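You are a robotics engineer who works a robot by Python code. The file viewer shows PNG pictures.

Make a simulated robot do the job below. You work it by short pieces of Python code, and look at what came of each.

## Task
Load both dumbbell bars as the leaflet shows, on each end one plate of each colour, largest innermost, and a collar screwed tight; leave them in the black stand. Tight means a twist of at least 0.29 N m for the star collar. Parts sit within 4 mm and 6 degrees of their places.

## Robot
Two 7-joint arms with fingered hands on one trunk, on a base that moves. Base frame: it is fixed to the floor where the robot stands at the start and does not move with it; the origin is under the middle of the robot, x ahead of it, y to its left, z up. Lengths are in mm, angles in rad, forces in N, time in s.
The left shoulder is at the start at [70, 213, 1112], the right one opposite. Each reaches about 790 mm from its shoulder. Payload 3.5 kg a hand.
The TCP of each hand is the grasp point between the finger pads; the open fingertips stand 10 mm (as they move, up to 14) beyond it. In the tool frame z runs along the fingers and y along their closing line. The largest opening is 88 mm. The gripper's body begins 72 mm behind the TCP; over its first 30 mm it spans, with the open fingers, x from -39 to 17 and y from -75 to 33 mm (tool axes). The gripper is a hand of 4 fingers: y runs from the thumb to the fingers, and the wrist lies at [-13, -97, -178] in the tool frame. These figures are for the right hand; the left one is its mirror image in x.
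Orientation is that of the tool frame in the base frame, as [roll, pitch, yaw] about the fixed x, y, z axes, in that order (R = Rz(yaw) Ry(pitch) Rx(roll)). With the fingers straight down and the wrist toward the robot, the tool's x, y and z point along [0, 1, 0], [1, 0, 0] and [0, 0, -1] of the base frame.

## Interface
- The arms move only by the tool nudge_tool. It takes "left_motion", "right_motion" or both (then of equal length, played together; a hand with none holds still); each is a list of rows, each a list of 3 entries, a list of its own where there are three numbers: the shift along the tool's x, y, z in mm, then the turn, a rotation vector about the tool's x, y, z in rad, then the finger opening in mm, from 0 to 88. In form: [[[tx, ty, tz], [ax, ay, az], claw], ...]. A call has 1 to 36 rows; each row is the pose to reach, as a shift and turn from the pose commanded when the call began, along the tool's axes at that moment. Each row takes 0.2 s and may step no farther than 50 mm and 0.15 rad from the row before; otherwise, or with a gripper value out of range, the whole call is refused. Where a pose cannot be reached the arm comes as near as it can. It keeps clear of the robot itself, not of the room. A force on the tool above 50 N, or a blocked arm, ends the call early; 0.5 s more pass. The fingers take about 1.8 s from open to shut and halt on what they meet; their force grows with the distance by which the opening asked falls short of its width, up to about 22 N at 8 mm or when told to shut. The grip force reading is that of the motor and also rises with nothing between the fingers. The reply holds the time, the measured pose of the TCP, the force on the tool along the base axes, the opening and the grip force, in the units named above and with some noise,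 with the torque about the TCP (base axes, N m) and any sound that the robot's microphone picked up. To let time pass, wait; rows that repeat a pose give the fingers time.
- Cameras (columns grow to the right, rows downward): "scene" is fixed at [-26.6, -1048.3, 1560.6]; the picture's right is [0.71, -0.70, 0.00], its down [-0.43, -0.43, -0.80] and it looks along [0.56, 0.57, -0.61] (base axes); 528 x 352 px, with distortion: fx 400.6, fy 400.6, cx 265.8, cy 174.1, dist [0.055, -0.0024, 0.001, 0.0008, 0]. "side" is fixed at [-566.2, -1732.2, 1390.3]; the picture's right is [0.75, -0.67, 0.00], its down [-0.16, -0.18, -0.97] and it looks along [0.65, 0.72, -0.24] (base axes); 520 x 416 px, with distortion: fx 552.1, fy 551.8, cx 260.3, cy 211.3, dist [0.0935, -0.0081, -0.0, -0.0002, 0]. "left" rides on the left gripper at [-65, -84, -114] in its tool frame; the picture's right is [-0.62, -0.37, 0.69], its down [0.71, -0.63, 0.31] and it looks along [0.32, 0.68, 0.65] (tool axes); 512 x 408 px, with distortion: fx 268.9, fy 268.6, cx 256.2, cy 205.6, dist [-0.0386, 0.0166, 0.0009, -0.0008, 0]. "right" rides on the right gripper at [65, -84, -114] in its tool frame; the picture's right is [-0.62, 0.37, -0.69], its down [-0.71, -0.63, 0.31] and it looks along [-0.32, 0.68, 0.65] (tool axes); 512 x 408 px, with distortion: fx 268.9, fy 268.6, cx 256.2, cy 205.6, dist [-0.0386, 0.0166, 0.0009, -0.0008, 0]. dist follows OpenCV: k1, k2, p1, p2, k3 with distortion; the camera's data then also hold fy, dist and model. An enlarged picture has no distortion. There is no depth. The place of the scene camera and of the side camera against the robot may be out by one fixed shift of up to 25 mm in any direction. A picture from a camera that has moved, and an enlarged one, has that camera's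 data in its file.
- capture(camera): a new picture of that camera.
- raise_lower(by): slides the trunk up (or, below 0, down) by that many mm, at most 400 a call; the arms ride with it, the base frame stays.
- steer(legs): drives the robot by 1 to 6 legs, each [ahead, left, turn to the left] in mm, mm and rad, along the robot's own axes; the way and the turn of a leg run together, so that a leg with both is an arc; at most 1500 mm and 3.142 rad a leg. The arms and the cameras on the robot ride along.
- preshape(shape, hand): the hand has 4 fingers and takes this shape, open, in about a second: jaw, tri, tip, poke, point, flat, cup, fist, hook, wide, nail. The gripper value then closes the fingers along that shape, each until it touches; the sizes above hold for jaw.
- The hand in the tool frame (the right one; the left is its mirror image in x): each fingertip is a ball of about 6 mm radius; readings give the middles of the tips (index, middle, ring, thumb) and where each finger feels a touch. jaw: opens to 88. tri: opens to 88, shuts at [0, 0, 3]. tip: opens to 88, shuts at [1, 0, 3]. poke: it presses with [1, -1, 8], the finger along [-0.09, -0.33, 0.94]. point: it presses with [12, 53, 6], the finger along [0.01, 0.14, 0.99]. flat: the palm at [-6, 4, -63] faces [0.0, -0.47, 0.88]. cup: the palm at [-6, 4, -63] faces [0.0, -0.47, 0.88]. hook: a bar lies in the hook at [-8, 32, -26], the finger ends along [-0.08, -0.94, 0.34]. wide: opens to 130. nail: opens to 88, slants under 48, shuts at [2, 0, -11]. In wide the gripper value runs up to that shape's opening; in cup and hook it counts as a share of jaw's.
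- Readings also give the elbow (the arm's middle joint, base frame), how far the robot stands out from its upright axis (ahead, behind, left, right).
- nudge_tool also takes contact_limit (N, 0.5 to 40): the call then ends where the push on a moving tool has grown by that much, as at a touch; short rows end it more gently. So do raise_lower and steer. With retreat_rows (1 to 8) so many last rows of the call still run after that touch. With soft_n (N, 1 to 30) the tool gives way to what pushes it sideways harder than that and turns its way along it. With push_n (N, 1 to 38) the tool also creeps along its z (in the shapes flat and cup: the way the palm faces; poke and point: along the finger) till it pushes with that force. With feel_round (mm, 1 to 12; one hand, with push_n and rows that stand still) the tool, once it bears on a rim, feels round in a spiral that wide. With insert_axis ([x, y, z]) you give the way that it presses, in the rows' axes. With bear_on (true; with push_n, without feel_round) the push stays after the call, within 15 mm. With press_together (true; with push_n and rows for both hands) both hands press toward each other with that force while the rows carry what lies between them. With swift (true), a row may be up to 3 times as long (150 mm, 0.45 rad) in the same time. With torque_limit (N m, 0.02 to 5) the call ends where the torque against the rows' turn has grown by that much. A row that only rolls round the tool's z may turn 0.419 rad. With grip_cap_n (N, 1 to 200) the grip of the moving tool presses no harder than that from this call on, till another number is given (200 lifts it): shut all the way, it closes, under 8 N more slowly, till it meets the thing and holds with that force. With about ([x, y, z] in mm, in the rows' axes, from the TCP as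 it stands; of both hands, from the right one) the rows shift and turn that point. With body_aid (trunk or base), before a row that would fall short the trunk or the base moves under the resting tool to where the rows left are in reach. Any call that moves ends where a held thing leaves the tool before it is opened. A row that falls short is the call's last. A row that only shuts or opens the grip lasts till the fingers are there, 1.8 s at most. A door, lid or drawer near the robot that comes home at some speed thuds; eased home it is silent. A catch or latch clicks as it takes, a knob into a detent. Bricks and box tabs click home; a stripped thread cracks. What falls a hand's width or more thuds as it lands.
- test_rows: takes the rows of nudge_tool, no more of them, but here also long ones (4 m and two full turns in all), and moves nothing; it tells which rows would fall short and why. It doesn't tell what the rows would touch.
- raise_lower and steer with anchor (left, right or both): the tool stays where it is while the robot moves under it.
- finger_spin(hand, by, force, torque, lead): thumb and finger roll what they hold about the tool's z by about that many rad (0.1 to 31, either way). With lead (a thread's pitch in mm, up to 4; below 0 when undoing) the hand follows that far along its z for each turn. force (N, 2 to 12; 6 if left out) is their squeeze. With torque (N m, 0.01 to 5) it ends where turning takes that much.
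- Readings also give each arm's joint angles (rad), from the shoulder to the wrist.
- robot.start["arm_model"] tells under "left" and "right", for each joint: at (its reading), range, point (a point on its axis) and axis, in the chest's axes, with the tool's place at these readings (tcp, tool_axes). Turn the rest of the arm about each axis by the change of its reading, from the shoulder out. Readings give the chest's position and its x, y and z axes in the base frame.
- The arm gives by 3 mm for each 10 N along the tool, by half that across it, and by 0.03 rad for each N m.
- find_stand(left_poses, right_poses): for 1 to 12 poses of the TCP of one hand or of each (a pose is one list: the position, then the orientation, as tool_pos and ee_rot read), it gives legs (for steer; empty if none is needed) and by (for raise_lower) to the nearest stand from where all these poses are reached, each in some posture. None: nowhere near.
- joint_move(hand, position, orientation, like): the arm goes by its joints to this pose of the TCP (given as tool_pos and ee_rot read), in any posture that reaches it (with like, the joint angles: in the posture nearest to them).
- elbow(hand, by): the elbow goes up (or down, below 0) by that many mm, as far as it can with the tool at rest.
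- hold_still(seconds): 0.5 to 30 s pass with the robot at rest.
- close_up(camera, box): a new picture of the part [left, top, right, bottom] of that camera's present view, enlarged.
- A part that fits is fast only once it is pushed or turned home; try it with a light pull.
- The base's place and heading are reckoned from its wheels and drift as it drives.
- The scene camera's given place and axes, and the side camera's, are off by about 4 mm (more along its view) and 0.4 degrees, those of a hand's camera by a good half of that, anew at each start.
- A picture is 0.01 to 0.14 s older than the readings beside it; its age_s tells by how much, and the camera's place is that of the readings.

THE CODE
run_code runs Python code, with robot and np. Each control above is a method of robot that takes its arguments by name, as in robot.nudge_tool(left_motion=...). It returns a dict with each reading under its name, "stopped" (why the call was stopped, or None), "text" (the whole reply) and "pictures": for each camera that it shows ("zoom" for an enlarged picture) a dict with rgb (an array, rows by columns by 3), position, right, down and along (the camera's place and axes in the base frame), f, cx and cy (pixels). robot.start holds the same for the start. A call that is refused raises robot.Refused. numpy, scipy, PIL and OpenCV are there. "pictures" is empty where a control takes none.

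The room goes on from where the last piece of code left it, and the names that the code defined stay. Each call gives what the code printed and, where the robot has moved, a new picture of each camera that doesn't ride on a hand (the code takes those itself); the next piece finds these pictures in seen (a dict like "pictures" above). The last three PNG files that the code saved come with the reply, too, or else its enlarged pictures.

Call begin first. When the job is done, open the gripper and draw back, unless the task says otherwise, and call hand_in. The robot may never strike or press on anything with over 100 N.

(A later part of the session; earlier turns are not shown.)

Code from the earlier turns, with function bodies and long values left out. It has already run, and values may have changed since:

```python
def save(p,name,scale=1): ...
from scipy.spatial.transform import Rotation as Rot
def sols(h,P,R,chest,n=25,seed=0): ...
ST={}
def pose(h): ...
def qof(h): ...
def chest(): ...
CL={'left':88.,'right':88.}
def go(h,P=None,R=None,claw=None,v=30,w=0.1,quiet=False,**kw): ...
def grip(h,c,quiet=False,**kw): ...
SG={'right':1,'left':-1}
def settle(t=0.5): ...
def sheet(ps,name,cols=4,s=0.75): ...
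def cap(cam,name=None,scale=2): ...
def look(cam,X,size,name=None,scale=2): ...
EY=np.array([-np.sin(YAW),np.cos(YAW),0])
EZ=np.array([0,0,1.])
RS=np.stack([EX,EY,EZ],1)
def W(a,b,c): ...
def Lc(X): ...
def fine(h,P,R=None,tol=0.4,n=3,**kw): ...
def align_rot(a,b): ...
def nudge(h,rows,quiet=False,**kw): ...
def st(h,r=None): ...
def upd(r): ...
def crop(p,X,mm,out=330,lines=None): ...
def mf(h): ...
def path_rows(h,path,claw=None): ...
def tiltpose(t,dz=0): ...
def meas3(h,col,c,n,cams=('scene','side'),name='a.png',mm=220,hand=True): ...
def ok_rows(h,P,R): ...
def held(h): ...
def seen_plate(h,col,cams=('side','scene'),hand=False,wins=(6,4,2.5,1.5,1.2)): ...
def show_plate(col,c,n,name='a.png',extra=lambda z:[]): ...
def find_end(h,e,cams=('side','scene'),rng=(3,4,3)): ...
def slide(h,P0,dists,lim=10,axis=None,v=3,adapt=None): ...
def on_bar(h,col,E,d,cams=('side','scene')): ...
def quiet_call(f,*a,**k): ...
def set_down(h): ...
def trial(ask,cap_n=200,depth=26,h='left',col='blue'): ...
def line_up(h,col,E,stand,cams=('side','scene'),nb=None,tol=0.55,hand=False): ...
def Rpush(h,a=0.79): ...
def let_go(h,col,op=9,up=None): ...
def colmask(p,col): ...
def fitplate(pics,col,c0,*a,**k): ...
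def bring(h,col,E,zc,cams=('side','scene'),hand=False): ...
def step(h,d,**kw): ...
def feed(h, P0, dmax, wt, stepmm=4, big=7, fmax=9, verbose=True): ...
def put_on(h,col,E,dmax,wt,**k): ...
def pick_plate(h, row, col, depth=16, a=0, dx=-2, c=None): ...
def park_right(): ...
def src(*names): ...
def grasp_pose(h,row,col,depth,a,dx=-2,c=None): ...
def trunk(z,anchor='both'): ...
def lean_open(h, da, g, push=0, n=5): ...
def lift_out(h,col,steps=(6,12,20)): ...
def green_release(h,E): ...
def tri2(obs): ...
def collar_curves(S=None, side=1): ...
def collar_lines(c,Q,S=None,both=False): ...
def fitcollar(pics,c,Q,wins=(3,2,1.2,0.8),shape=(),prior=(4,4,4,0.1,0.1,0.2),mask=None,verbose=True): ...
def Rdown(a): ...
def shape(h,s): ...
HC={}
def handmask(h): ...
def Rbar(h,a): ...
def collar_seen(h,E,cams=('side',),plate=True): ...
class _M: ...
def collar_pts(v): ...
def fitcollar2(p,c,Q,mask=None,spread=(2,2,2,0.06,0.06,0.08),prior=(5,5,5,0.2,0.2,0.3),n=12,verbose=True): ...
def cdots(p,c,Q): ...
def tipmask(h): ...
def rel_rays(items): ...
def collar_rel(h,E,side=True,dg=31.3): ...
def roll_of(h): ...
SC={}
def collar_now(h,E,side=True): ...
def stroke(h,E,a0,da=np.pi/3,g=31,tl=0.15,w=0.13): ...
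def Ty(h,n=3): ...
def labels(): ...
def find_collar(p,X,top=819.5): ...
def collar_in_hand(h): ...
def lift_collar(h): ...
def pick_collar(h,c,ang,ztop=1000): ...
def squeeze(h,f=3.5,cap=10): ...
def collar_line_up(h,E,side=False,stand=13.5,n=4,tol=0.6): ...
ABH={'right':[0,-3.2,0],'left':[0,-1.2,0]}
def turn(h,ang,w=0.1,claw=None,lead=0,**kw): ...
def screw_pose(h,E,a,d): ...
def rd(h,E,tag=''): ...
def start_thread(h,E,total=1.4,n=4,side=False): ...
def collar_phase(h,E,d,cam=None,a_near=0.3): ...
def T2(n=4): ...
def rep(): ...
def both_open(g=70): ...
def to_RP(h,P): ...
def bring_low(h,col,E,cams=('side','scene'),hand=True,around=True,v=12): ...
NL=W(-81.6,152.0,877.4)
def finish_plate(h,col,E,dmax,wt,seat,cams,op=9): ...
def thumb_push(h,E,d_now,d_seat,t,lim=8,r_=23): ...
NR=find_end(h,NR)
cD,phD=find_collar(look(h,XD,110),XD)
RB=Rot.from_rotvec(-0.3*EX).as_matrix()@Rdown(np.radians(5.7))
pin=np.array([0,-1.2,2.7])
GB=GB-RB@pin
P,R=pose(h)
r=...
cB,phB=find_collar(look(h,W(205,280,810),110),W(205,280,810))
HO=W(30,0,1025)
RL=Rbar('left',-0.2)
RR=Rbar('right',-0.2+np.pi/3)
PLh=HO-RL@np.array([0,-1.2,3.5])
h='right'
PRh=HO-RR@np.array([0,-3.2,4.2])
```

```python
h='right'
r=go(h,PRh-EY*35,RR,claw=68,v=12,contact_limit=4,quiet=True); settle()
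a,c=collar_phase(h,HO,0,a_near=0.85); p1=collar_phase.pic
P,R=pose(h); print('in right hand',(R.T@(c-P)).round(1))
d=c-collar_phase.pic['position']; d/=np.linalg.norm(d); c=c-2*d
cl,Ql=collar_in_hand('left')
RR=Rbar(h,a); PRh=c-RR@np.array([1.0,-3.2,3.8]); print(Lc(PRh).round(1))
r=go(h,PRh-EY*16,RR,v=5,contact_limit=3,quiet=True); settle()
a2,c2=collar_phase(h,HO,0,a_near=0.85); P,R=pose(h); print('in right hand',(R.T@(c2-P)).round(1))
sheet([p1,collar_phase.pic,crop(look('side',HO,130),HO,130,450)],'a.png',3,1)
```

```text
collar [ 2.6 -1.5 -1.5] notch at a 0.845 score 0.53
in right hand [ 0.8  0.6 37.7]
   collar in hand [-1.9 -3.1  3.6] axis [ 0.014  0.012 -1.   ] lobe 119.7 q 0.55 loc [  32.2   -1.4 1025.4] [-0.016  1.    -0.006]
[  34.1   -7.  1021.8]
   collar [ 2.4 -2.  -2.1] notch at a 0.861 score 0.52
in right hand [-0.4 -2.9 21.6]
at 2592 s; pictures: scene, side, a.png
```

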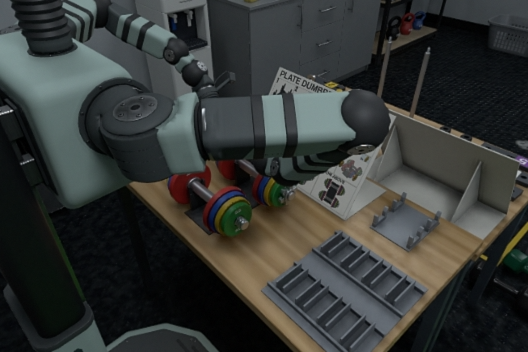

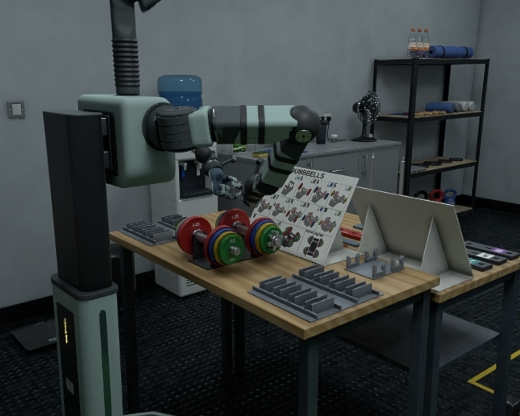

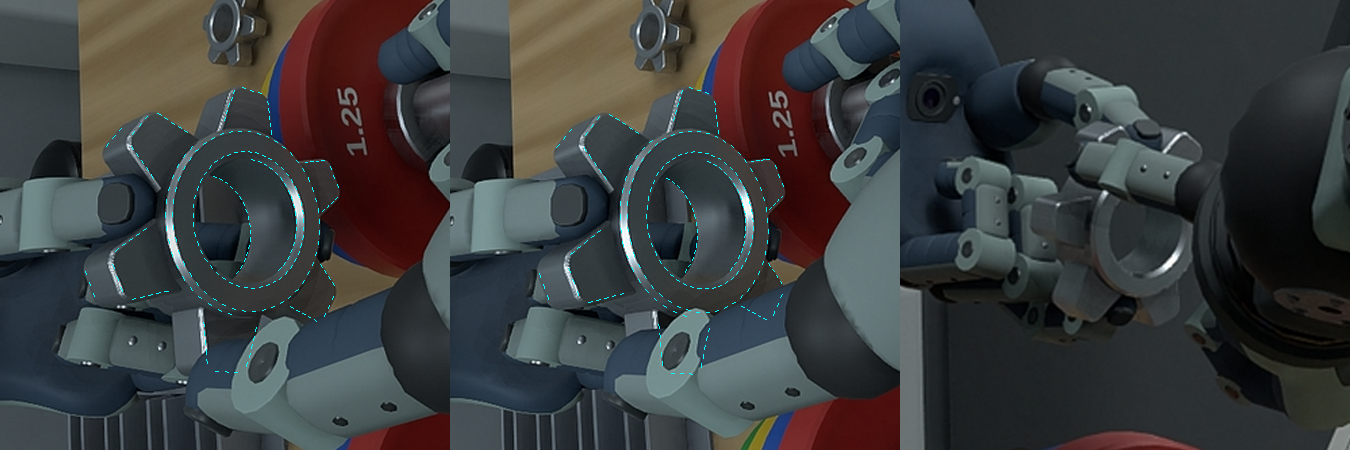

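```python
h='right'
P,R=pose(h); tgt=c2-Rbar(h,0.853)@np.array([0.3,-2.2,4.0])
r=go(h,tgt,Rbar(h,0.853),v=4,contact_limit=3,quiet=True); settle(); print(mf('right').round(1),mf('left').round(1))
a2,c3=collar_phase(h,HO,0,a_near=0.85); P,R=pose(h); print('in right hand',(R.T@(c3-P)).round(1)); p1=collar_phase.pic
if not r['stopped']:
    grip(h,44,quiet=True,grip_cap_n=10); settle(); print(mf('right').round(1),mf('left').round(1),ST.get('right_touch'))
    ok=squeeze(h); print(ok,mf('left').round(1),ST['left_finger_gap'],ST['left_grasp_force'])
sheet([p1,crop(look(h,HO,120),HO,110,450),crop(look('left',HO,120),HO,110,450)],'a.png',3,1)
```

```text
[ 0.  -0.   0.1] [-0.1 -0.3 -2. ]
   collar [ 1.9 -1.2 -0.6] notch at a 0.853 score 0.48
in right hand [-0.5 -2.9  3.7]
[-0.7 -0.1  0.3] [ 0.6 -0.3 -1.8] [None, None, None, [1.1, -25.1, 2.8]]
   34.6 4.9 [-0.3, 20.7, 3.2] [-0.1, -28.0, 2.1] [[1.4, 17.0, 2.4], None, None, [-0.7, -23.9, 1.8]] [-1.1 -0.2  0.2]
True [ 1.1  0.1 -1.7] 33.7 9.5
at 2599 s; pictures: scene, side, a.png
```

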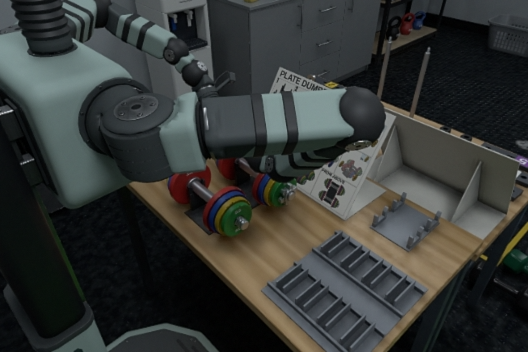

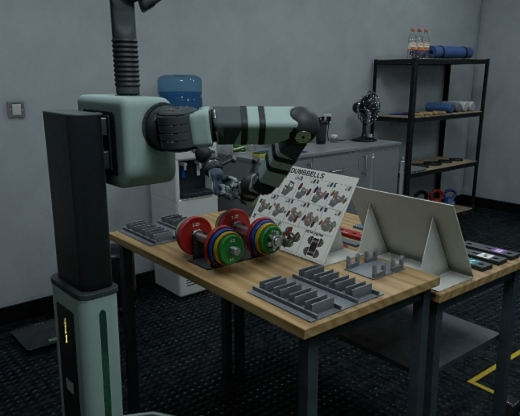

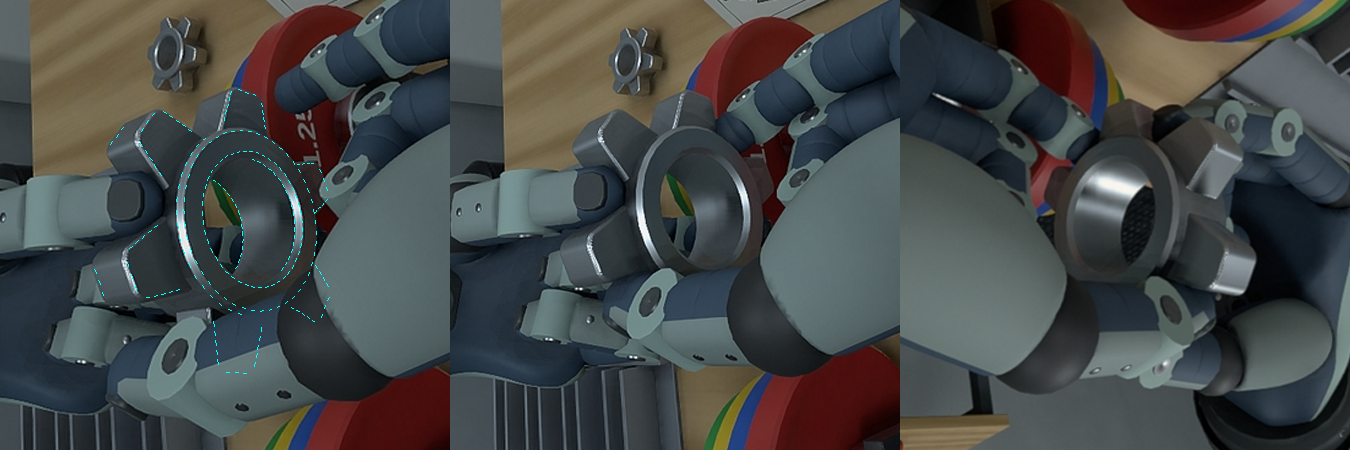

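```python
grip('left',43,quiet=True); settle(1); print(mf('right').round(1),mf('left').round(1),ST['right_grasp_force'],ST['right_finger_gap'],ST.get('left_touch'))
HC['right']=(np.array([0,-2.9,3.5]),Rot.from_rotvec([0,0,np.radians(120)]).as_matrix()@np.diag([1,-1,-1.]))
c,Q=collar_in_hand('right')
if abs(HC['right'][1][2,2])>0.995 and ST['right_finger_gap']>28 and ST['right_grasp_force']>4:
    grip('left',66,quiet=True); settle(); go('left',pose('left')[0]+EY*40,v=6,quiet=True,contact_limit=3); settle()
    print(mf('right').round(1),mf('left').round(1),ST['right_grasp_force']); c,Q=collar_in_hand('right')
save(collar_in_hand.pic,'a.png')
C=chest()[0]
for h,E in (('right',NR),('left',NL)):
    print(h,[(a,[(round(float(x[0]),2),Lc(x[2]).round(0).tolist()) for x in sols(h,E,Rbar(h,a),C,n=8)[:1]]) for a in (-0.7,-0.4,0,0.4,0.8,1.2)])
```

```text
[-0.   0.   0.1] [-0.3 -0.  -0.4] 4.1 34.7 None
   collar in hand [-0.4 -1.9  2.9] axis [ 0.028  0.01  -1.   ] lobe 119.6 q 0.59 loc [  32.7   -2.1 1023.7] [ 0.025 -1.     0.014]
[ 0.2  0.5 -0.2] [ 0.  -0.1  0.1] 4.5
   collar in hand [-0.5 -1.8  2.8] axis [ 0.038  0.014 -0.999] lobe 119.5 q 0.59 loc [  32.8   -2.1 1023.4] [ 0.035 -0.999  0.019]
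right [(-0.7, [(0.35, [-186.0, -466.0, 1121.0])]), (-0.4, [(0.56, [-212.0, -485.0, 1135.0])]), (0, [(0.52, [-241.0, -500.0, 1152.0])]), (0.4, [(0.48, [-123.0, -459.0, 1215.0])]), (0.8, [(0.54, [-149.0, -467.0, 1173.0])]), (1.2, [(0.62, [-289.0, -491.0, 1114.0])])]
left [(-0.7, [(0.17, [-200.0, 429.0, 1116.0])]), (-0.4, [(0.71, [-131.0, 420.0, 1242.0])]), (0, [(0.61, [-254.0, 472.0, 1167.0])]), (0.4, [(0.56, [-156.0, 438.0, 1224.0])]), (0.8, [(0.61, [-182.0, 448.0, 1185.0])]), (1.2, [(0.62, [-321.0, 462.0, 1118.0])])]
at 2606 s; pictures: scene, side, a.png
```

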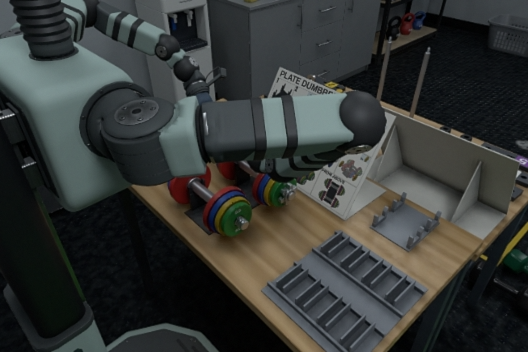

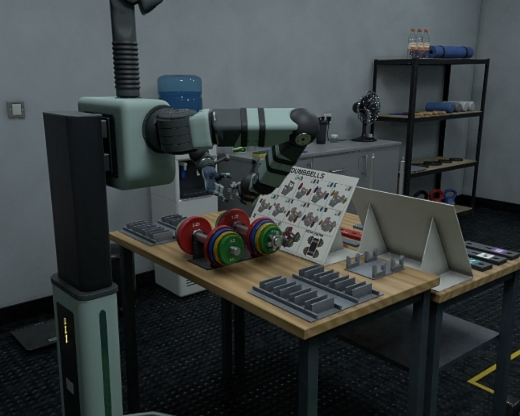

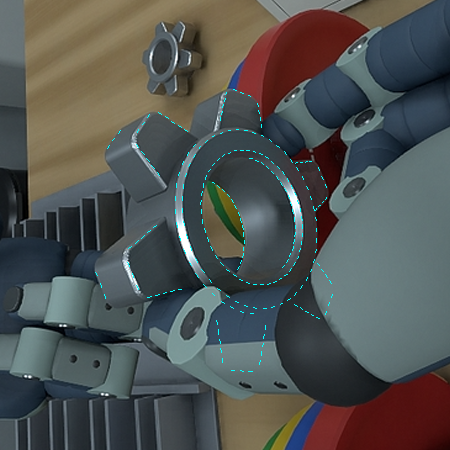

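```python
h='right'
for i in range(3):
    r=step(h,EZ*4); settle(); print(mf(h).round(1),ST[h+'_grasp_force'],ST[h+'_finger_gap'],ST.get(h+'_touch'),r['stopped']); c,Q=collar_in_hand(h)
save(collar_in_hand.pic,'a.png')
```

```text
[-0.1  0.  -1.7] 4.9 34.7 [[0.6, 17.8, 3.2], None, None, [-0.6, -24.6, 1.8]] None
   collar in hand [-1.6 -2.   4.1] axis [ 0.037  0.014 -0.999] lobe 119.4 q 0.57 loc [  31.9   -1.4 1026.4] [ 0.034 -0.999  0.019]
[ 0.4  0.2 -2.3] 10.0 34.7 [[0.7, 16.9, 3.3], None, None, [0.5, -23.2, 2.1]] None
   collar in hand [ 0.3 -2.7  3.2] axis [ 0.03   0.008 -1.   ] lobe 119.6 q 0.60 loc [  32.8   -1.9 1032.9] [ 0.028 -0.999  0.017]
[ 0.4  0.2 -1.6] 9.6 34.1 [[1.1, 18.1, 3.0], None, None, [-0.1, -23.6, 1.5]] None
   collar in hand [ 0.3 -0.8  2.5] axis [ 0.033  0.014 -0.999] lobe 119.0 q 0.60 loc [  32.5   -2.  1035.3] [ 0.033 -0.999  0.016]
at 2609 s; pictures: scene, side, a.png
```

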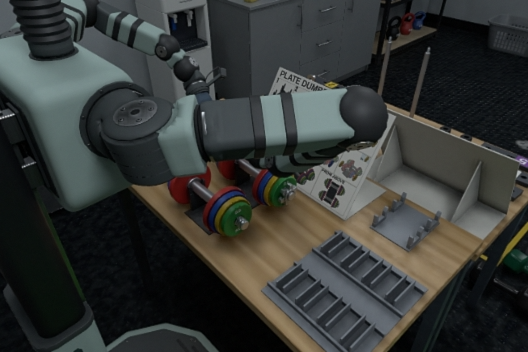

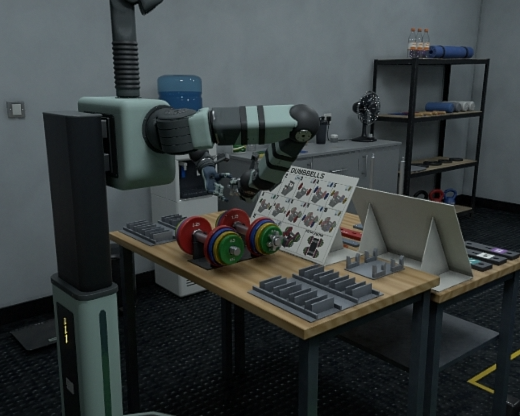

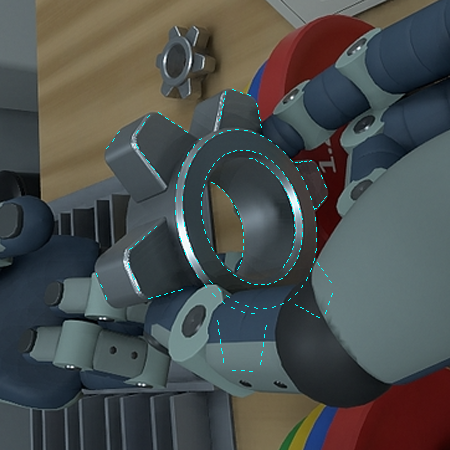

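```python
go('left',W(50,215,1020),Rbar('left',0.7),v=15,w=0.08,quiet=True); settle()
h='right'; R=Rbar(h,0.8)
ax=R@HC[h][1][:,2]; R=align_rot(ax,(ax*0.4-EY*0.6)/np.linalg.norm(ax*0.4-EY*0.6))@R
go(h,W(-60,-200,1010),R,v=15,quiet=True); settle()
tg=NR-EY*32-R@HC[h][0]
r=go(h,tg+EZ*30,R,v=10,contact_limit=5,quiet=True); settle()
r=go(h,tg,R,v=6,contact_limit=5,quiet=True); settle(); st(h); print(qof(h),Lc(ST[h+'_elbow']).round(0))
print(collar_line_up(h,NR,side=False)); rd(h,NR); c,Q=collar_rel(h,NR,side=True)
sheet(collar_rel.pics,'a.png',2,1.3)
```

```text
r P [ 416.5 -534.6  876.3] loc [ -79.4 -187.6  876.3] z [0.02  1.    0.006] y [ 0.717 -0.01  -0.697] F [ 0.4 -0.7 -1.4] T [-0.05 -0.02  0.03] gap 33.5 g 9.5 
[ 2.669  1.991 -0.452  1.934  0.155 -0.347 -0.41 ] [-341. -493. 1129.]
   hand [ -1.5 -31.1   1.5] axis [ 0.027 -1.     0.015] q 0.55 in hand [-0.2 -1.9  0.6] 
   hand [  1.2 -15.9   0.7] axis [ 0.018 -1.     0.012] q 0.54 in hand [ 0.4 -3.2  1.3] 
   hand [ -0.4 -12.7  -0.7] axis [ 0.017 -1.     0.015] q 0.55 in hand [ 1.3 -4.   1.6] 
True
    pin [ -0.7 -12.8  -1.9] F [-0.  -0.1 -1.8] T [ 0.02 -0.02  0.  ] gap 33.5 tips [-0.3, 20.7, 3.2] [-0.5, -25.8, 2.0]
   hand [ -0.4 -12.7  -0.6] axis [ 0.017 -1.     0.015] q 0.55 in hand [ 1.3 -4.1  1.6] both [ -0.4 -12.1  -1. ] gap [0.1, 0.1] q 0.28
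at 2630 s; pictures: scene, side, a.png
```

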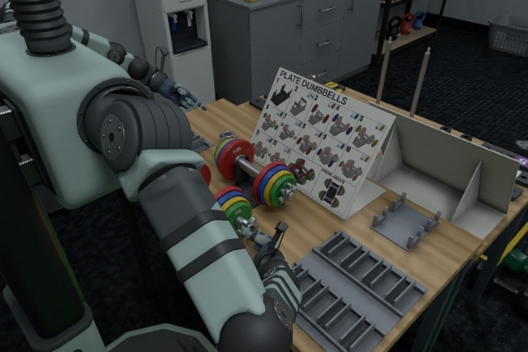

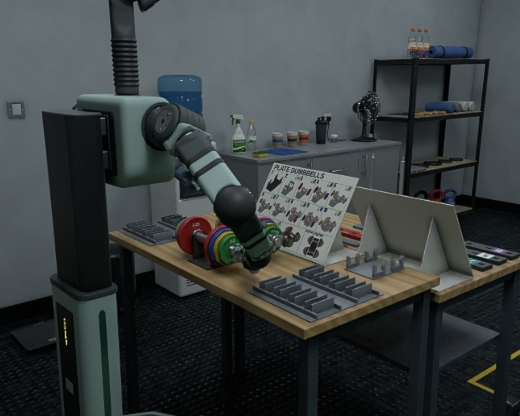

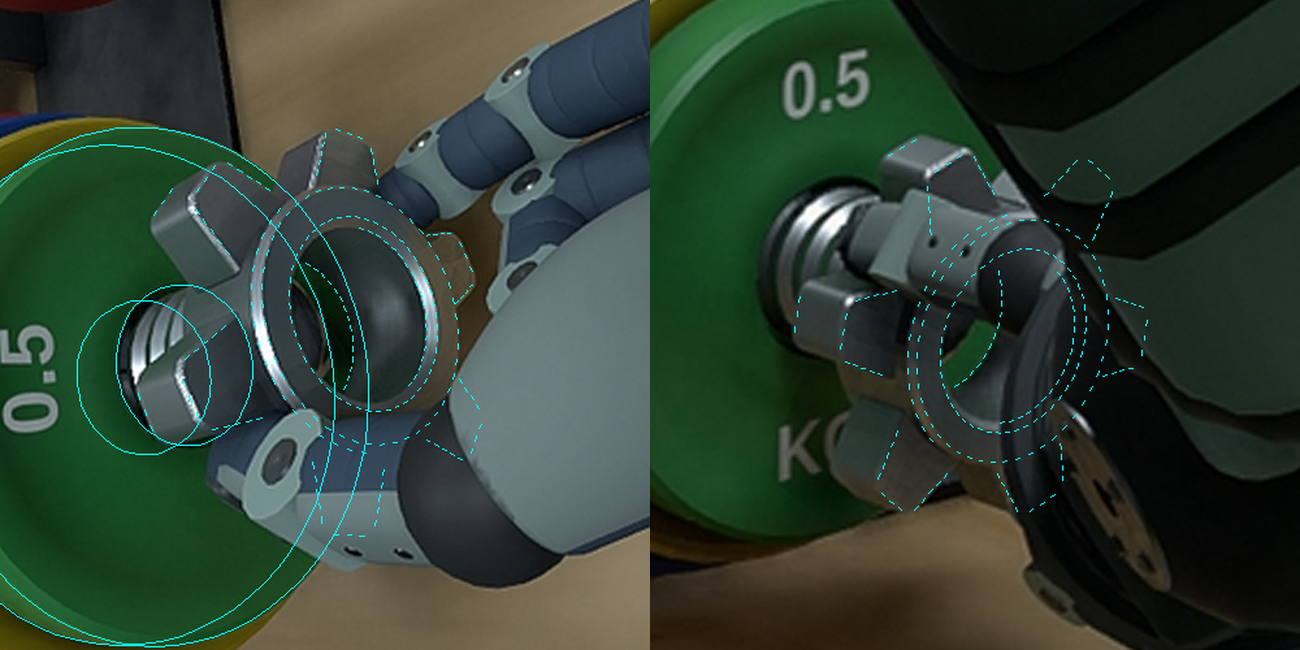

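```python
h='right'
P,R=pose(h); rows=[[[0,0,0],[0,0,1.5*k/15],0.0] for k in range(1,16)]
t=robot.test_rows(right_motion=rows)['text']; print(t[:200]); print(ST["right joints allow a turn about the tool's z of"])
r=upd(robot.elbow(hand='right',by=60.0)); settle(); print(qof(h),Lc(ST[h+'_elbow']).round(0),r['stopped'],ST["right joints allow a turn about the tool's z of"])
print(collar_line_up(h,NR,side=False,stand=13,tol=0.5)); rd(h,NR)
r=nudge(h,[[[0,0,0],[0,0,0],0.0]]*10,True,push_n=4); settle(); rd(h,NR,'push'); c,Q=collar_rel(h,NR,side=True); sheet(collar_rel.pics,'a.png',2,1.3)
```

```text
right hand would fall short: row 9, 10, 11, 12, 13, 14, 15 (row 9: joint 1, 5 at its end (1 is at the shoulder); short by 1.0 mm and 0.07 rad; another posture of the arm reaches the last pose; with bo
[0.698, -1.396]
[ 2.838  1.96  -0.695  1.953  0.04  -0.293 -0.377] [-320. -499. 1126.] None [0.698, -1.396]
   hand [  0.1 -12.6  -1.1] axis [ 0.019 -1.     0.014] q 0.54 in hand [ 1.4 -4.1  1.5] 
   hand [ -0.  -12.7   0.4] axis [ 0.022 -1.     0.019] q 0.53 in hand [ 1.6 -1.4  2.8] 
True
    pin [ -0.6 -12.6  -0.2] F [-0.1 -0.  -2.2] T [0.01 0.02 0.03] gap 33.5 tips [-0.3, 20.7, 3.2] [-0.5, -25.8, 2.0]
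   push pin [ 0.9 -9.2 -1.1] F [-0.9 -4.  -0.8] T [0.04 0.01 0.01] gap 33.2 tips [-0.3, 20.7, 3.2] [-0.5, -25.8, 2.0]
   hand [ 0.3 -9.8  0.4] axis [-0.001 -1.    -0.011] q 0.53 in hand [ 1.5 -4.4  1.8] both [ 0.3 -9.3  0.1] gap [0.2, 0.2] q 0.30
at 2635 s; pictures: scene, side, a.png
```

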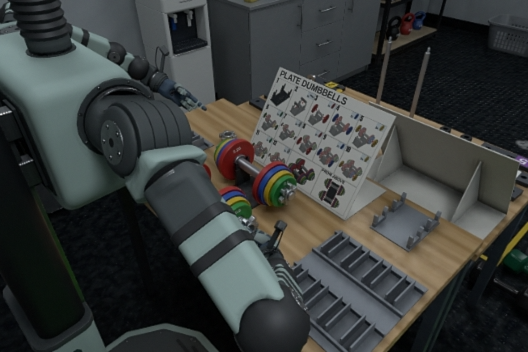

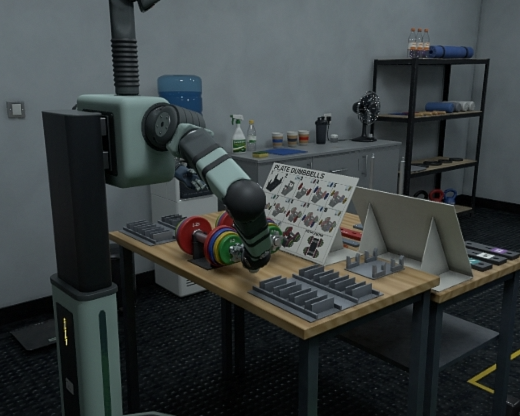

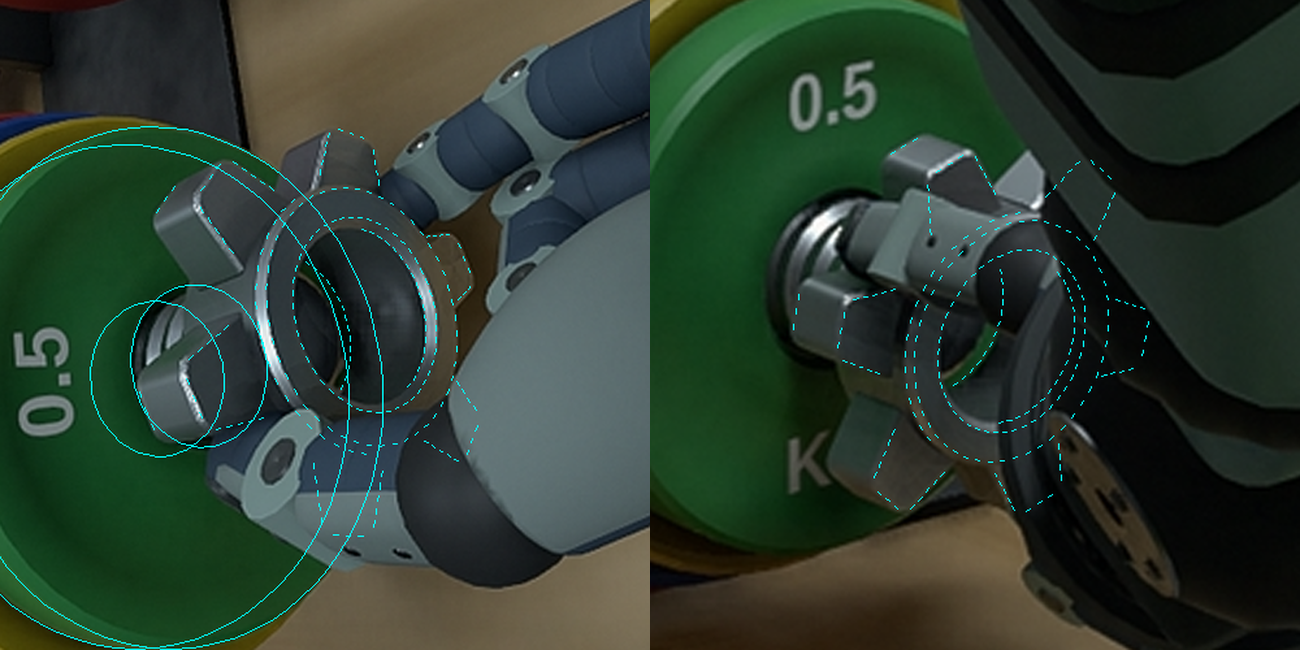

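```python
h='right'; free=True
for i in range(5):
    step(h,-EY*2); settle(); rd(h,NR,'back')
    if mf(h)[1]>2.5: free=False; break
print('free',free)
if free:
    go(h,pose(h)[0]-EY*25,v=8,quiet=True); go(h,W(-60,-205,1010),v=15,quiet=True); settle(); print(qof(h))
    go(h,W(60,-210,1000),Rbar(h,0.4),v=15,quiet=True); settle(); print(qof(h))
    go(h,W(40,-205,900),Rbar(h,0.2),v=15,quiet=True); settle(); print(qof(h))
    go(h,W(-79,-195,885),Rbar(h,0.2),v=12,quiet=True); settle(); print(qof(h))
    go(h,W(-79,-190,877),Rbar(h,0.8),v=12,w=0.07,quiet=True); settle(); print(qof(h),Lc(ST[h+'_elbow']).round(0),ST["right joints allow a turn about the tool's z of"])
    collar_in_hand(h); save(collar_in_hand.pic,'a.png')
```

```text
back pin [ 0.9 -9.5 -0.9] F [ 0.1 -1.9 -1.3] T [ 0.    0.   -0.01] gap 33.2 tips [-0.3, 20.7, 3.2] [-0.5, -25.8, 2.0]
   back pin [ -0.2 -10.2  -0.2] F [ 0.9  1.5 -3. ] T [-0.03 -0.   -0.06] gap 33.5 tips [0.2, 21.6, 4.6] [-0.5, -25.8, 2.0]
   back pin [ -1.7 -12.5  -1.2] F [-0.2 -0.2 -1.8] T [-0.03  0.03  0.03] gap 33.0 tips [0.2, 21.6, 4.6] [-0.5, -25.8, 2.0]
   back pin [ -1.2 -15.2  -2.4] F [ 0.  -0.2 -2.1] T [-0.04  0.02  0.03] gap 33.0 tips [0.2, 21.6, 4.6] [-0.5, -25.8, 2.0]
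   back pin [ -0.6 -17.3  -2. ] F [ 0.  -0.2 -1.8] T [-0.05  0.02 -0.01] gap 33.0 tips [0.2, 21.6, 4.6] [-0.5, -25.8, 2.0]
free True
[ 2.534  1.264 -0.553  2.292 -0.513 -0.286  0.023]
[ 2.07   1.094  0.25   1.868 -0.197 -0.51   0.691]
[ 1.648  0.951  0.391  1.646 -0.328 -0.56   0.803]
[ 1.665  1.101  0.183  1.974 -0.351 -0.36   0.51 ]
[ 1.234  1.087  0.354  1.881 -0.855 -0.251 -0.014] [-177. -481. 1186.] [3.142, -1.396]
   collar in hand [-1.  -0.8  2.7] axis [ 0.076  0.026 -0.997] lobe 118.7 q 0.57 loc [ -80.3 -186.5  877.7] [ 0.068 -0.997  0.032]
at 2658 s; pictures: scene, side, a.png
```

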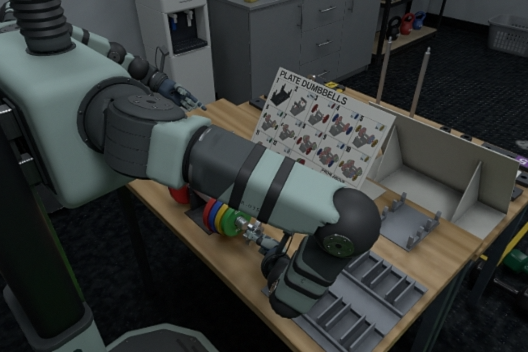

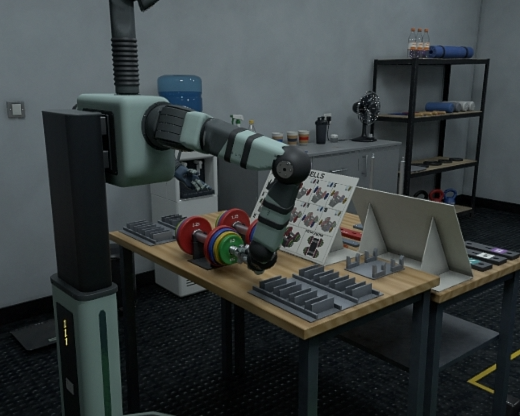

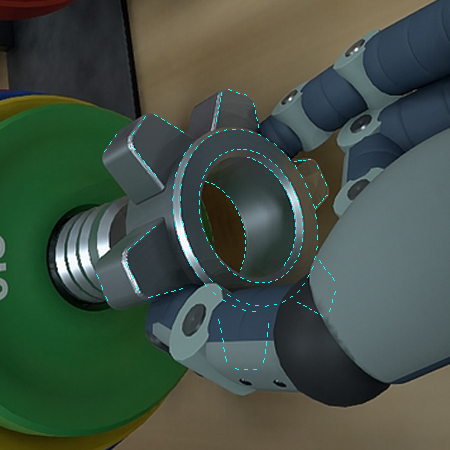

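```python
def turn(h,ang,w=0.1,claw=None,lead=0,**kw):
    n=int(np.ceil(abs(ang)/w)); c=float(CL[h] if claw is None else claw); ax=pose(h)[1].T@(EY*SG[h])
    return nudge(h,[[(ax*lead*k/n).tolist(),(ax*ang*k/n).tolist(),c] for k in range(1,n+1)],True,about=[ABH[h][0],ABH[h][1],2.5],**kw)
def square_up(h):
    P,R=pose(h); c=P+R@HC[h][0]; ax=R@HC[h][1][:,2]; Qq=align_rot(ax,-SG[h]*EY); go(h,c+Qq@(P-c),Qq@R,w=0.03,quiet=True); settle()
h='right'; square_up(h)
print(collar_line_up(h,NR,side=False,stand=13,tol=0.5)); rd(h,NR)
r=nudge(h,[[[0,0,0],[0,0,0],0.0]]*10,True,push_n=4); settle(); rd(h,NR,'push'); c,Q=collar_rel(h,NR,side=True); sheet(collar_rel.pics,'a.png',2,1.3); print(HC[h][1][:,2].round(3),(RS.T@pose(h)[1][:,2]).round(3))
```

```text
hand [ -0.8 -31.5  -0.4] axis [-0.003 -1.     0.002] q 0.54 in hand [ 0.1 -1.8  2.2] 
   hand [  0.  -13.7   0.2] axis [-0.007 -1.     0.007] q 0.53 in hand [ 0.1 -1.8  2.5] 
True
    pin [ -0.4 -14.6   0.6] F [-0.1  0.  -1.6] T [-0.02 -0.02  0.01] gap 31.2 tips [-0.5, 21.2, 4.1] [-0.6, -26.0, 1.9]
   push pin [ 0.4 -8.7  0.6] F [-0.3 -4.3 -1.6] T [0.05 0.03 0.01] gap 31.3 tips [-0.5, 21.2, 4.1] [-2.3, -26.3, 2.5]
   hand [ 0.4 -9.7  0.5] axis [-0.006 -1.    -0.007] q 0.51 in hand [-0.4 -2.6  1.2] both [ 0.4 -9.   0. ] gap [0.2, 0.2] q 0.23
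[ 0.064  0.029 -0.998] [0.071 0.997 0.033]
at 2665 s; pictures: scene, side, a.png
```

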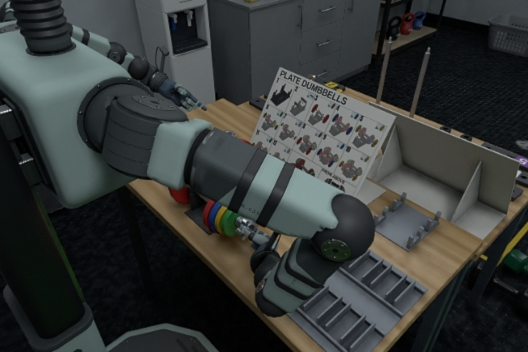

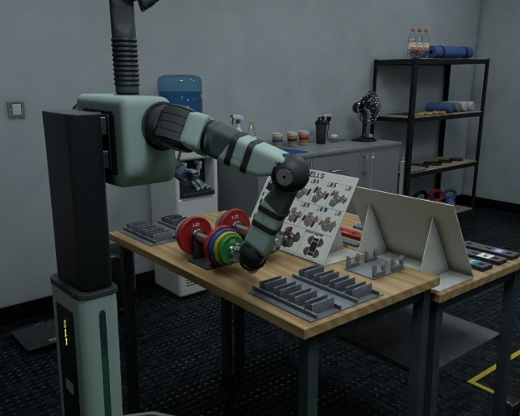

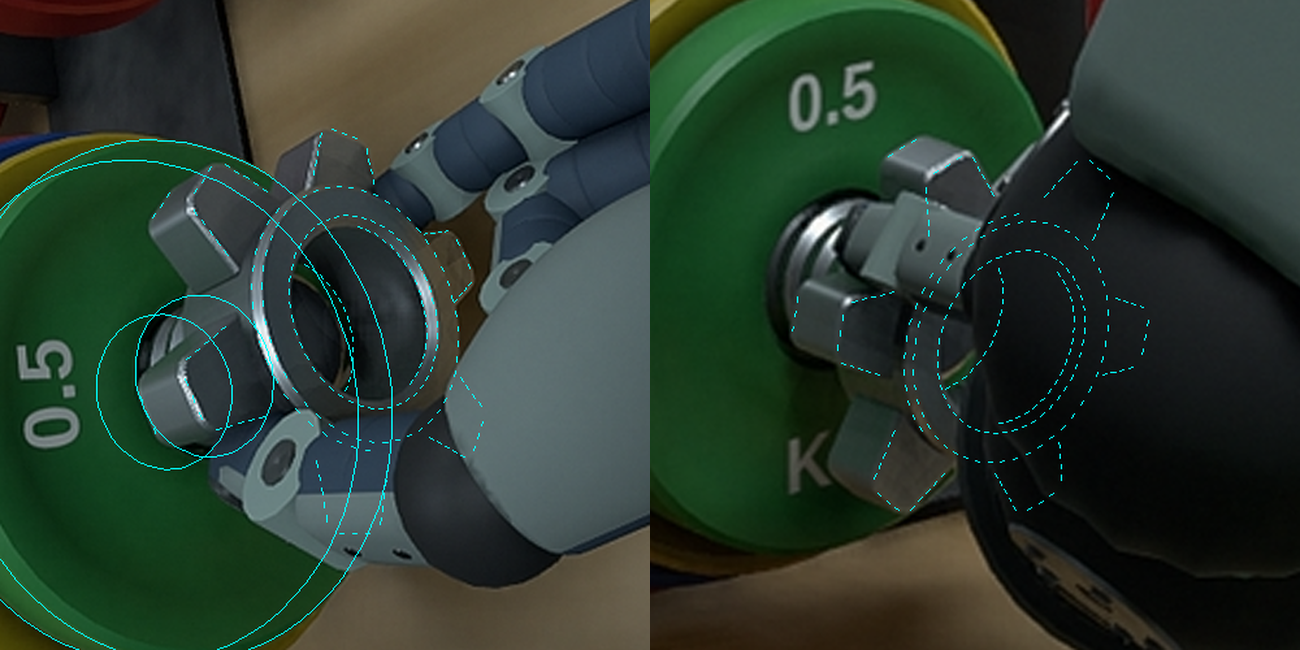

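```python
h='right'
print(start_thread(h,NR,side=False),start_thread.e,start_thread.d,qof(h))
```

```text
a 0.45 pin [-0.2 -8.4  0.3] F [ 0.3 -4.  -2.7] T [-0.01 -0.03 -0.02] gap 31.1 tips [-0.5, 21.2, 4.1] [-1.2, -24.9, 2.3]
   a 0.10 pin [ 0.3 -9.2  0.5] F [ 0.5 -2.8 -3.5] T [-0.03 -0.09 -0.01] gap 31.6 tips [-0.5, 21.2, 4.1] [-0.9, -24.2, 1.2]
   a -0.25 pin [ 1.2 -7.5 -0.1] F [ 0.2 -4.1 -4.2] T [-0.02 -0.    0.02] gap 31.4 tips [-1.4, 21.5, 4.0] [-0.2, -25.2, 2.5]
   a -0.61 pin [ 0.6 -7.   0.1] F [ 1.4 -4.7 -4.3] T [0.01 0.04 0.  ] gap 33.7 tips [-0.2, 21.6, 2.7] [-0.2, -25.2, 2.5]
   pull pin [ 0.6 -7.3  0.5] F [ 1.8 -1.8 -5.4] T [ 0.05 -0.03 -0.02] gap 33.7 tips [-0.3, 21.2, 4.4] [-0.2, -25.2, 2.5]
   pull pin [ 2.2 -7.5  1. ] F [ 1.9  1.3 -6.6] T [-0.01  0.03  0.  ] gap 33.7 tips [-0.3, 21.2, 4.4] [-0.2, -25.2, 2.5]
   pull pin [ 2.1 -7.7  1. ] F [ 2.3  3.1 -6. ] T [-0.01  0.01  0.01] gap 33.7 tips [-0.3, 21.2, 4.4] [-0.2, -25.2, 2.5]
   hand [ 0.7 -8.5  0.2] axis [-0.008 -1.     0.003] q 0.53 in hand [ 0.8 -1.4  1. ] 
True [ 0.498 -8.048  0.205] -8.479954085535901 [ 1.632  0.876  0.34   1.838 -0.089 -0.672  1.314]
at 2675 s; pictures: scene, side, a.png
```

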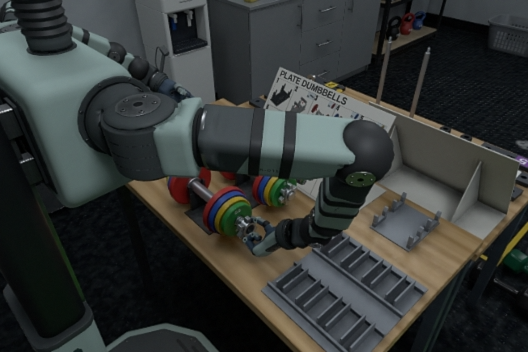

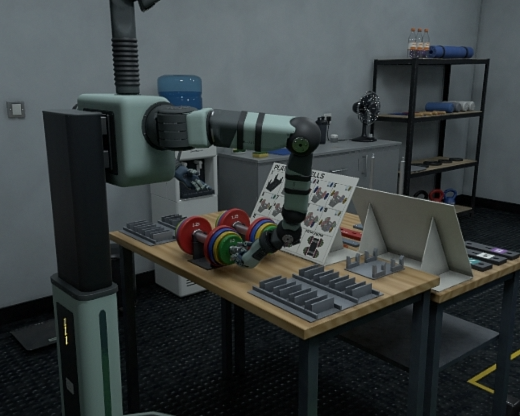

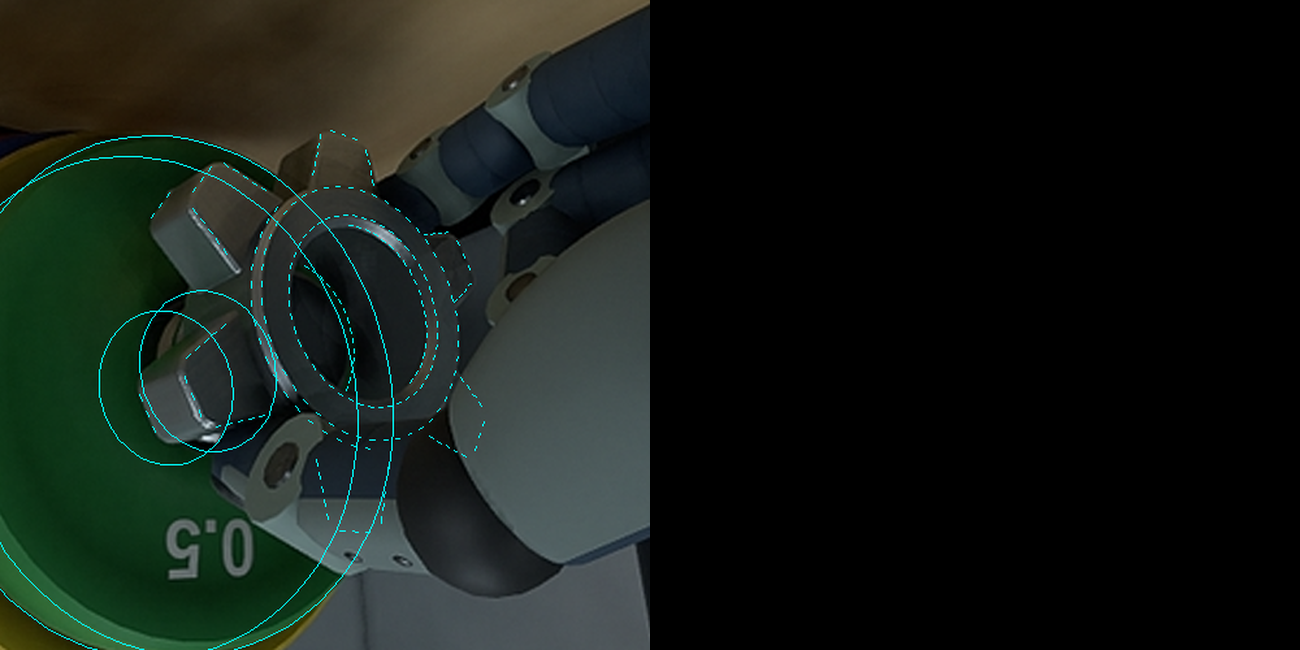

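```python
h='right'
step(h,EY*1.5-EZ*2); settle(); print(mf(h).round(1))
SC[h]=dict(o=np.array([0.8,0.3,-1.2]),d=-8.2,p=6.0,n=1.4)
r=stroke(h,NR,-0.60+np.pi/3,da=0.83)
for i in range(7):
    if r['stopped']: break
    r=stroke(h,NR,0.66)
print(qof(h)); collar_now(h,NR,side=False); sheet(collar_rel.pics,'a.png',1,1.3)
```

```text
[ 1.   0.2 -0.9]
   stroke a -0.38 d -7.4 g 9 gap 35 F0 [-0.8 -0.3  3. ] F [1.  1.  3.6] Ty -0.07 touch [1, 0, 0, 1] tips x 0.0 -0.1 None
   stroke a -0.39 d -6.4 g 6 gap 35 F0 [-1.1 -0.8  0.9] F [-0.8 -1.3  3.1] Ty -0.05 touch [1, 0, 0, 1] tips x -0.5 -1.3 None
   stroke a -0.39 d -5.4 g 6 gap 35 F0 [-0.3  0.3  0.3] F [-2.5  0.3 -0.3] Ty -0.05 touch [1, 0, 0, 1] tips x 0.0 -1.3 None
   stroke a -0.39 d -4.4 g 10 gap 35 F0 [-1.9  0.3  2.1] F [-0.2 -1.9  2.7] Ty -0.09 touch [1, 0, 0, 1] tips x -0.1 -1.6 None
   stroke a -0.39 d -3.4 g 5 gap 33 F0 [0.4 0.2 0.7] F [0.7 0.6 0.3] Ty -0.00 touch [1, 0, 0, 1] tips x 0.3 -1.2 None
   stroke a -0.39 d -2.4 g 5 gap 36 F0 [-0.3  0.7  0.7] F [-2.6  0.1  0. ] Ty -0.04 touch [1, 0, 0, 1] tips x 0.4 -0.8 None
   stroke a -0.39 d -1.4 g 11 gap 36 F0 [-1.1  0.4  2. ] F [0.5 0.7 5.3] Ty -0.06 touch [1, 0, 0, 1] tips x 1.0 -0.2 None
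   stroke a -0.39 d -0.4 g 5 gap 35 F0 [0.1 0.  1.4] F [0.6 0.  0. ] Ty -0.02 touch [1, 0, 0, 1] tips x -0.8 0.2 None
[ 1.604  0.871  0.305  1.848 -0.204 -0.59   1.124]
   hand [ 0.3 -0.3 -0. ] axis [-0.009 -1.     0.016] q 0.53 in hand [ 1.5 -4.9  4.7] 
   d -0.3 (reckoned -0.4) turned 9.57 lobe off -1.1
at 2746 s; pictures: scene, side, a.png
```

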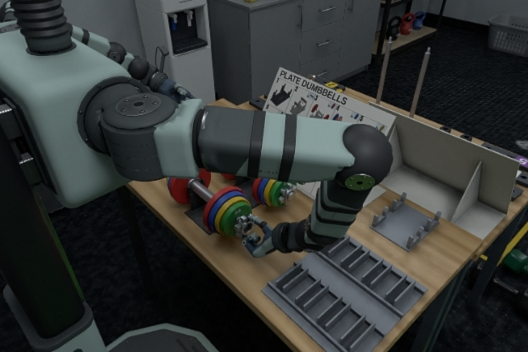

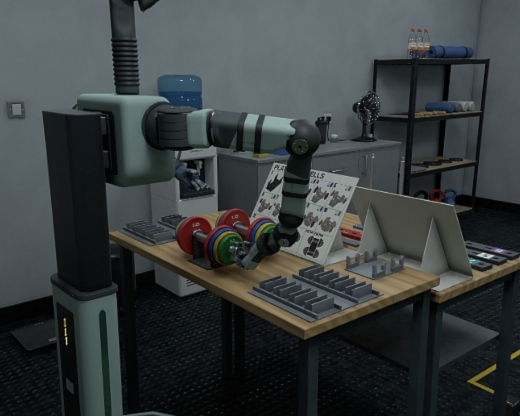

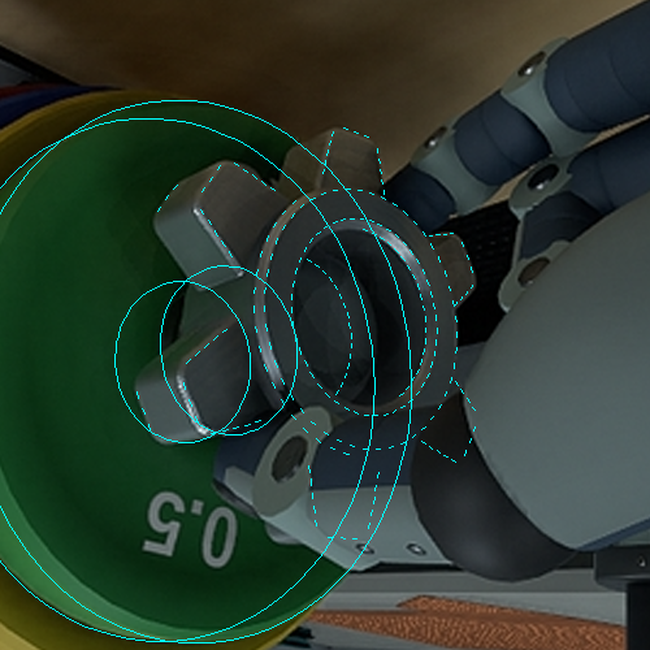

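```python
h='right'; SC[h]['o']=np.array([0.6,1.0,-0.6])
for i in range(18):
    r=stroke(h,NR,0.66,w=0.13 if SC[h]['d']<12.5 else 0.07)
    if r['stopped']: print(r['stopped']); break
    if SC[h]['d']>16: break
collar_now(h,NR,side=False); sheet(collar_rel.pics,'a.png',1,1.3)
if r['stopped'] and 'torque' in r['stopped']:
    grip(h,70,quiet=True); settle(); go(h,pose(h)[0]-EY*40,v=8,quiet=True); settle()
```

```text
stroke a -0.39 d 0.6 g 4 gap 34 F0 [-0.9  0.7  0.1] F [-3.1 -0.7 -0.5] Ty -0.05 touch [1, 0, 0, 1] tips x -0.2 -0.3 None
   stroke a -0.39 d 1.6 g 10 gap 35 F0 [-0.   0.7  0.2] F [ 1.1  1.  -0. ] Ty -0.01 touch [1, 0, 0, 1] tips x 0.0 0.8 None
   stroke a -0.39 d 2.6 g 6 gap 35 F0 [-1.   0.4 -0.2] F [ 1.8 -1.   0.2] Ty -0.03 touch [1, 0, 0, 1] tips x -0.6 0.4 None
   stroke a -0.39 d 3.6 g 5 gap 36 F0 [-0.3  0.1  0.3] F [-0.4 -0.5 -0.9] Ty -0.03 touch [1, 0, 0, 1] tips x -0.2 0.7 None
   stroke a -0.39 d 4.6 g 5 gap 35 F0 [-0.5  1.2 -0.2] F [-2.3 -0.5 -0.1] Ty -0.04 touch [1, 0, 0, 1] tips x 0.1 -1.1 None
   stroke a -0.39 d 5.6 g 10 gap 35 F0 [-2.4 -0.2  1.2] F [ 0.7 -0.6  0.3] Ty -0.03 touch [1, 0, 0, 1] tips x -0.7 0.7 None
   stroke a -0.39 d 6.6 g 5 gap 35 F0 [-0.7  0.4 -0.1] F [ 0.  -1.5  0.1] Ty -0.06 touch [1, 0, 0, 1] tips x 0.3 -1.3 None
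   stroke a -0.38 d 7.6 g 5 gap 36 F0 [0.6 0.4 0.2] F [0.2 0.7 3. ] Ty -0.06 touch [1, 0, 0, 1] tips x -0.1 -1.0 None
   stroke a -0.39 d 8.6 g 7 gap 35 F0 [-0.4  0.4 -0. ] F [2.  1.  0.1] Ty -0.02 touch [1, 0, 0, 1] tips x 1.7 -0.1 None
   stroke a -0.38 d 9.6 g 5 gap 37 F0 [-1.4  0.2  0.8] F [2.4 1.5 0.3] Ty -0.06 touch [1, 0, 0, 1] tips x 1.0 -0.4 None
   stroke a -0.39 d 10.6 g 10 gap 36 F0 [ 0.2 -0.2  1.1] F [-0.5 -2.   3.2] Ty -0.06 touch [1, 0, 0, 1] tips x 0.3 -0.8 None
   stroke a -0.39 d 11.6 g 7 gap 35 F0 [0.6 0.1 0.9] F [-0.5  0.9 -0. ] Ty -0.04 touch [1, 0, 0, 1] tips x 0.0 -0.5 None
   stroke a -0.39 d 12.6 g 4 gap 34 F0 [ 0.9 -0.4  1. ] F [1.7 0.3 0.3] Ty -0.01 touch [1, 0, 0, 1] tips x -0.2 0.8 None
   stroke a -0.38 d 13.6 g 4 gap 36 F0 [-0.5  0.2  0.2] F [-2.8 -1.2  0.3] Ty -0.07 touch [1, 0, 0, 1] tips x 0.6 -2.0 None
   stroke a -0.39 d 14.6 g 10 gap 36 F0 [0.1 0.1 2.3] F [0.9 0.1 0.9] Ty -0.06 touch [1, 0, 0, 1] tips x -0.3 0.0 None
r P [ 420.1 -489.6  873. ] loc [ -77.8 -142.5  873. ] z [-0.001  1.    -0.002] y [ 0.301 -0.002 -0.954] F [ 1.8 -0.6 -0.7] T [-0.04 -0.11 -0.01] gap 32.6 g 8.1 STOP stopped in row 7 (right hand): the torque grew by the amount asked; the commanded pose is 
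   stroke a 0.31 d 14.9 g 4 gap 35 F0 [-0.1  0.1 -0.2] F [ 1.6 -0.2 -0.3] Ty -0.07 touch [1, 0, 0, 1] tips x -0.2 0.7 stopped in row 7 (right hand): the torque grew by 
stopped in row 7 (right hand): the torque grew by the amount asked; the commanded pose is now the measured one
   hand [ 0.8 12.8  1.5] axis [-0.004 -1.    -0.006] q 0.46 in hand [ 0.8 -5.4  0.7] 
   d 12.8 (reckoned 14.9) turned 25.64 lobe off -0.2
at 2891 s; pictures: scene, side, a.png
```

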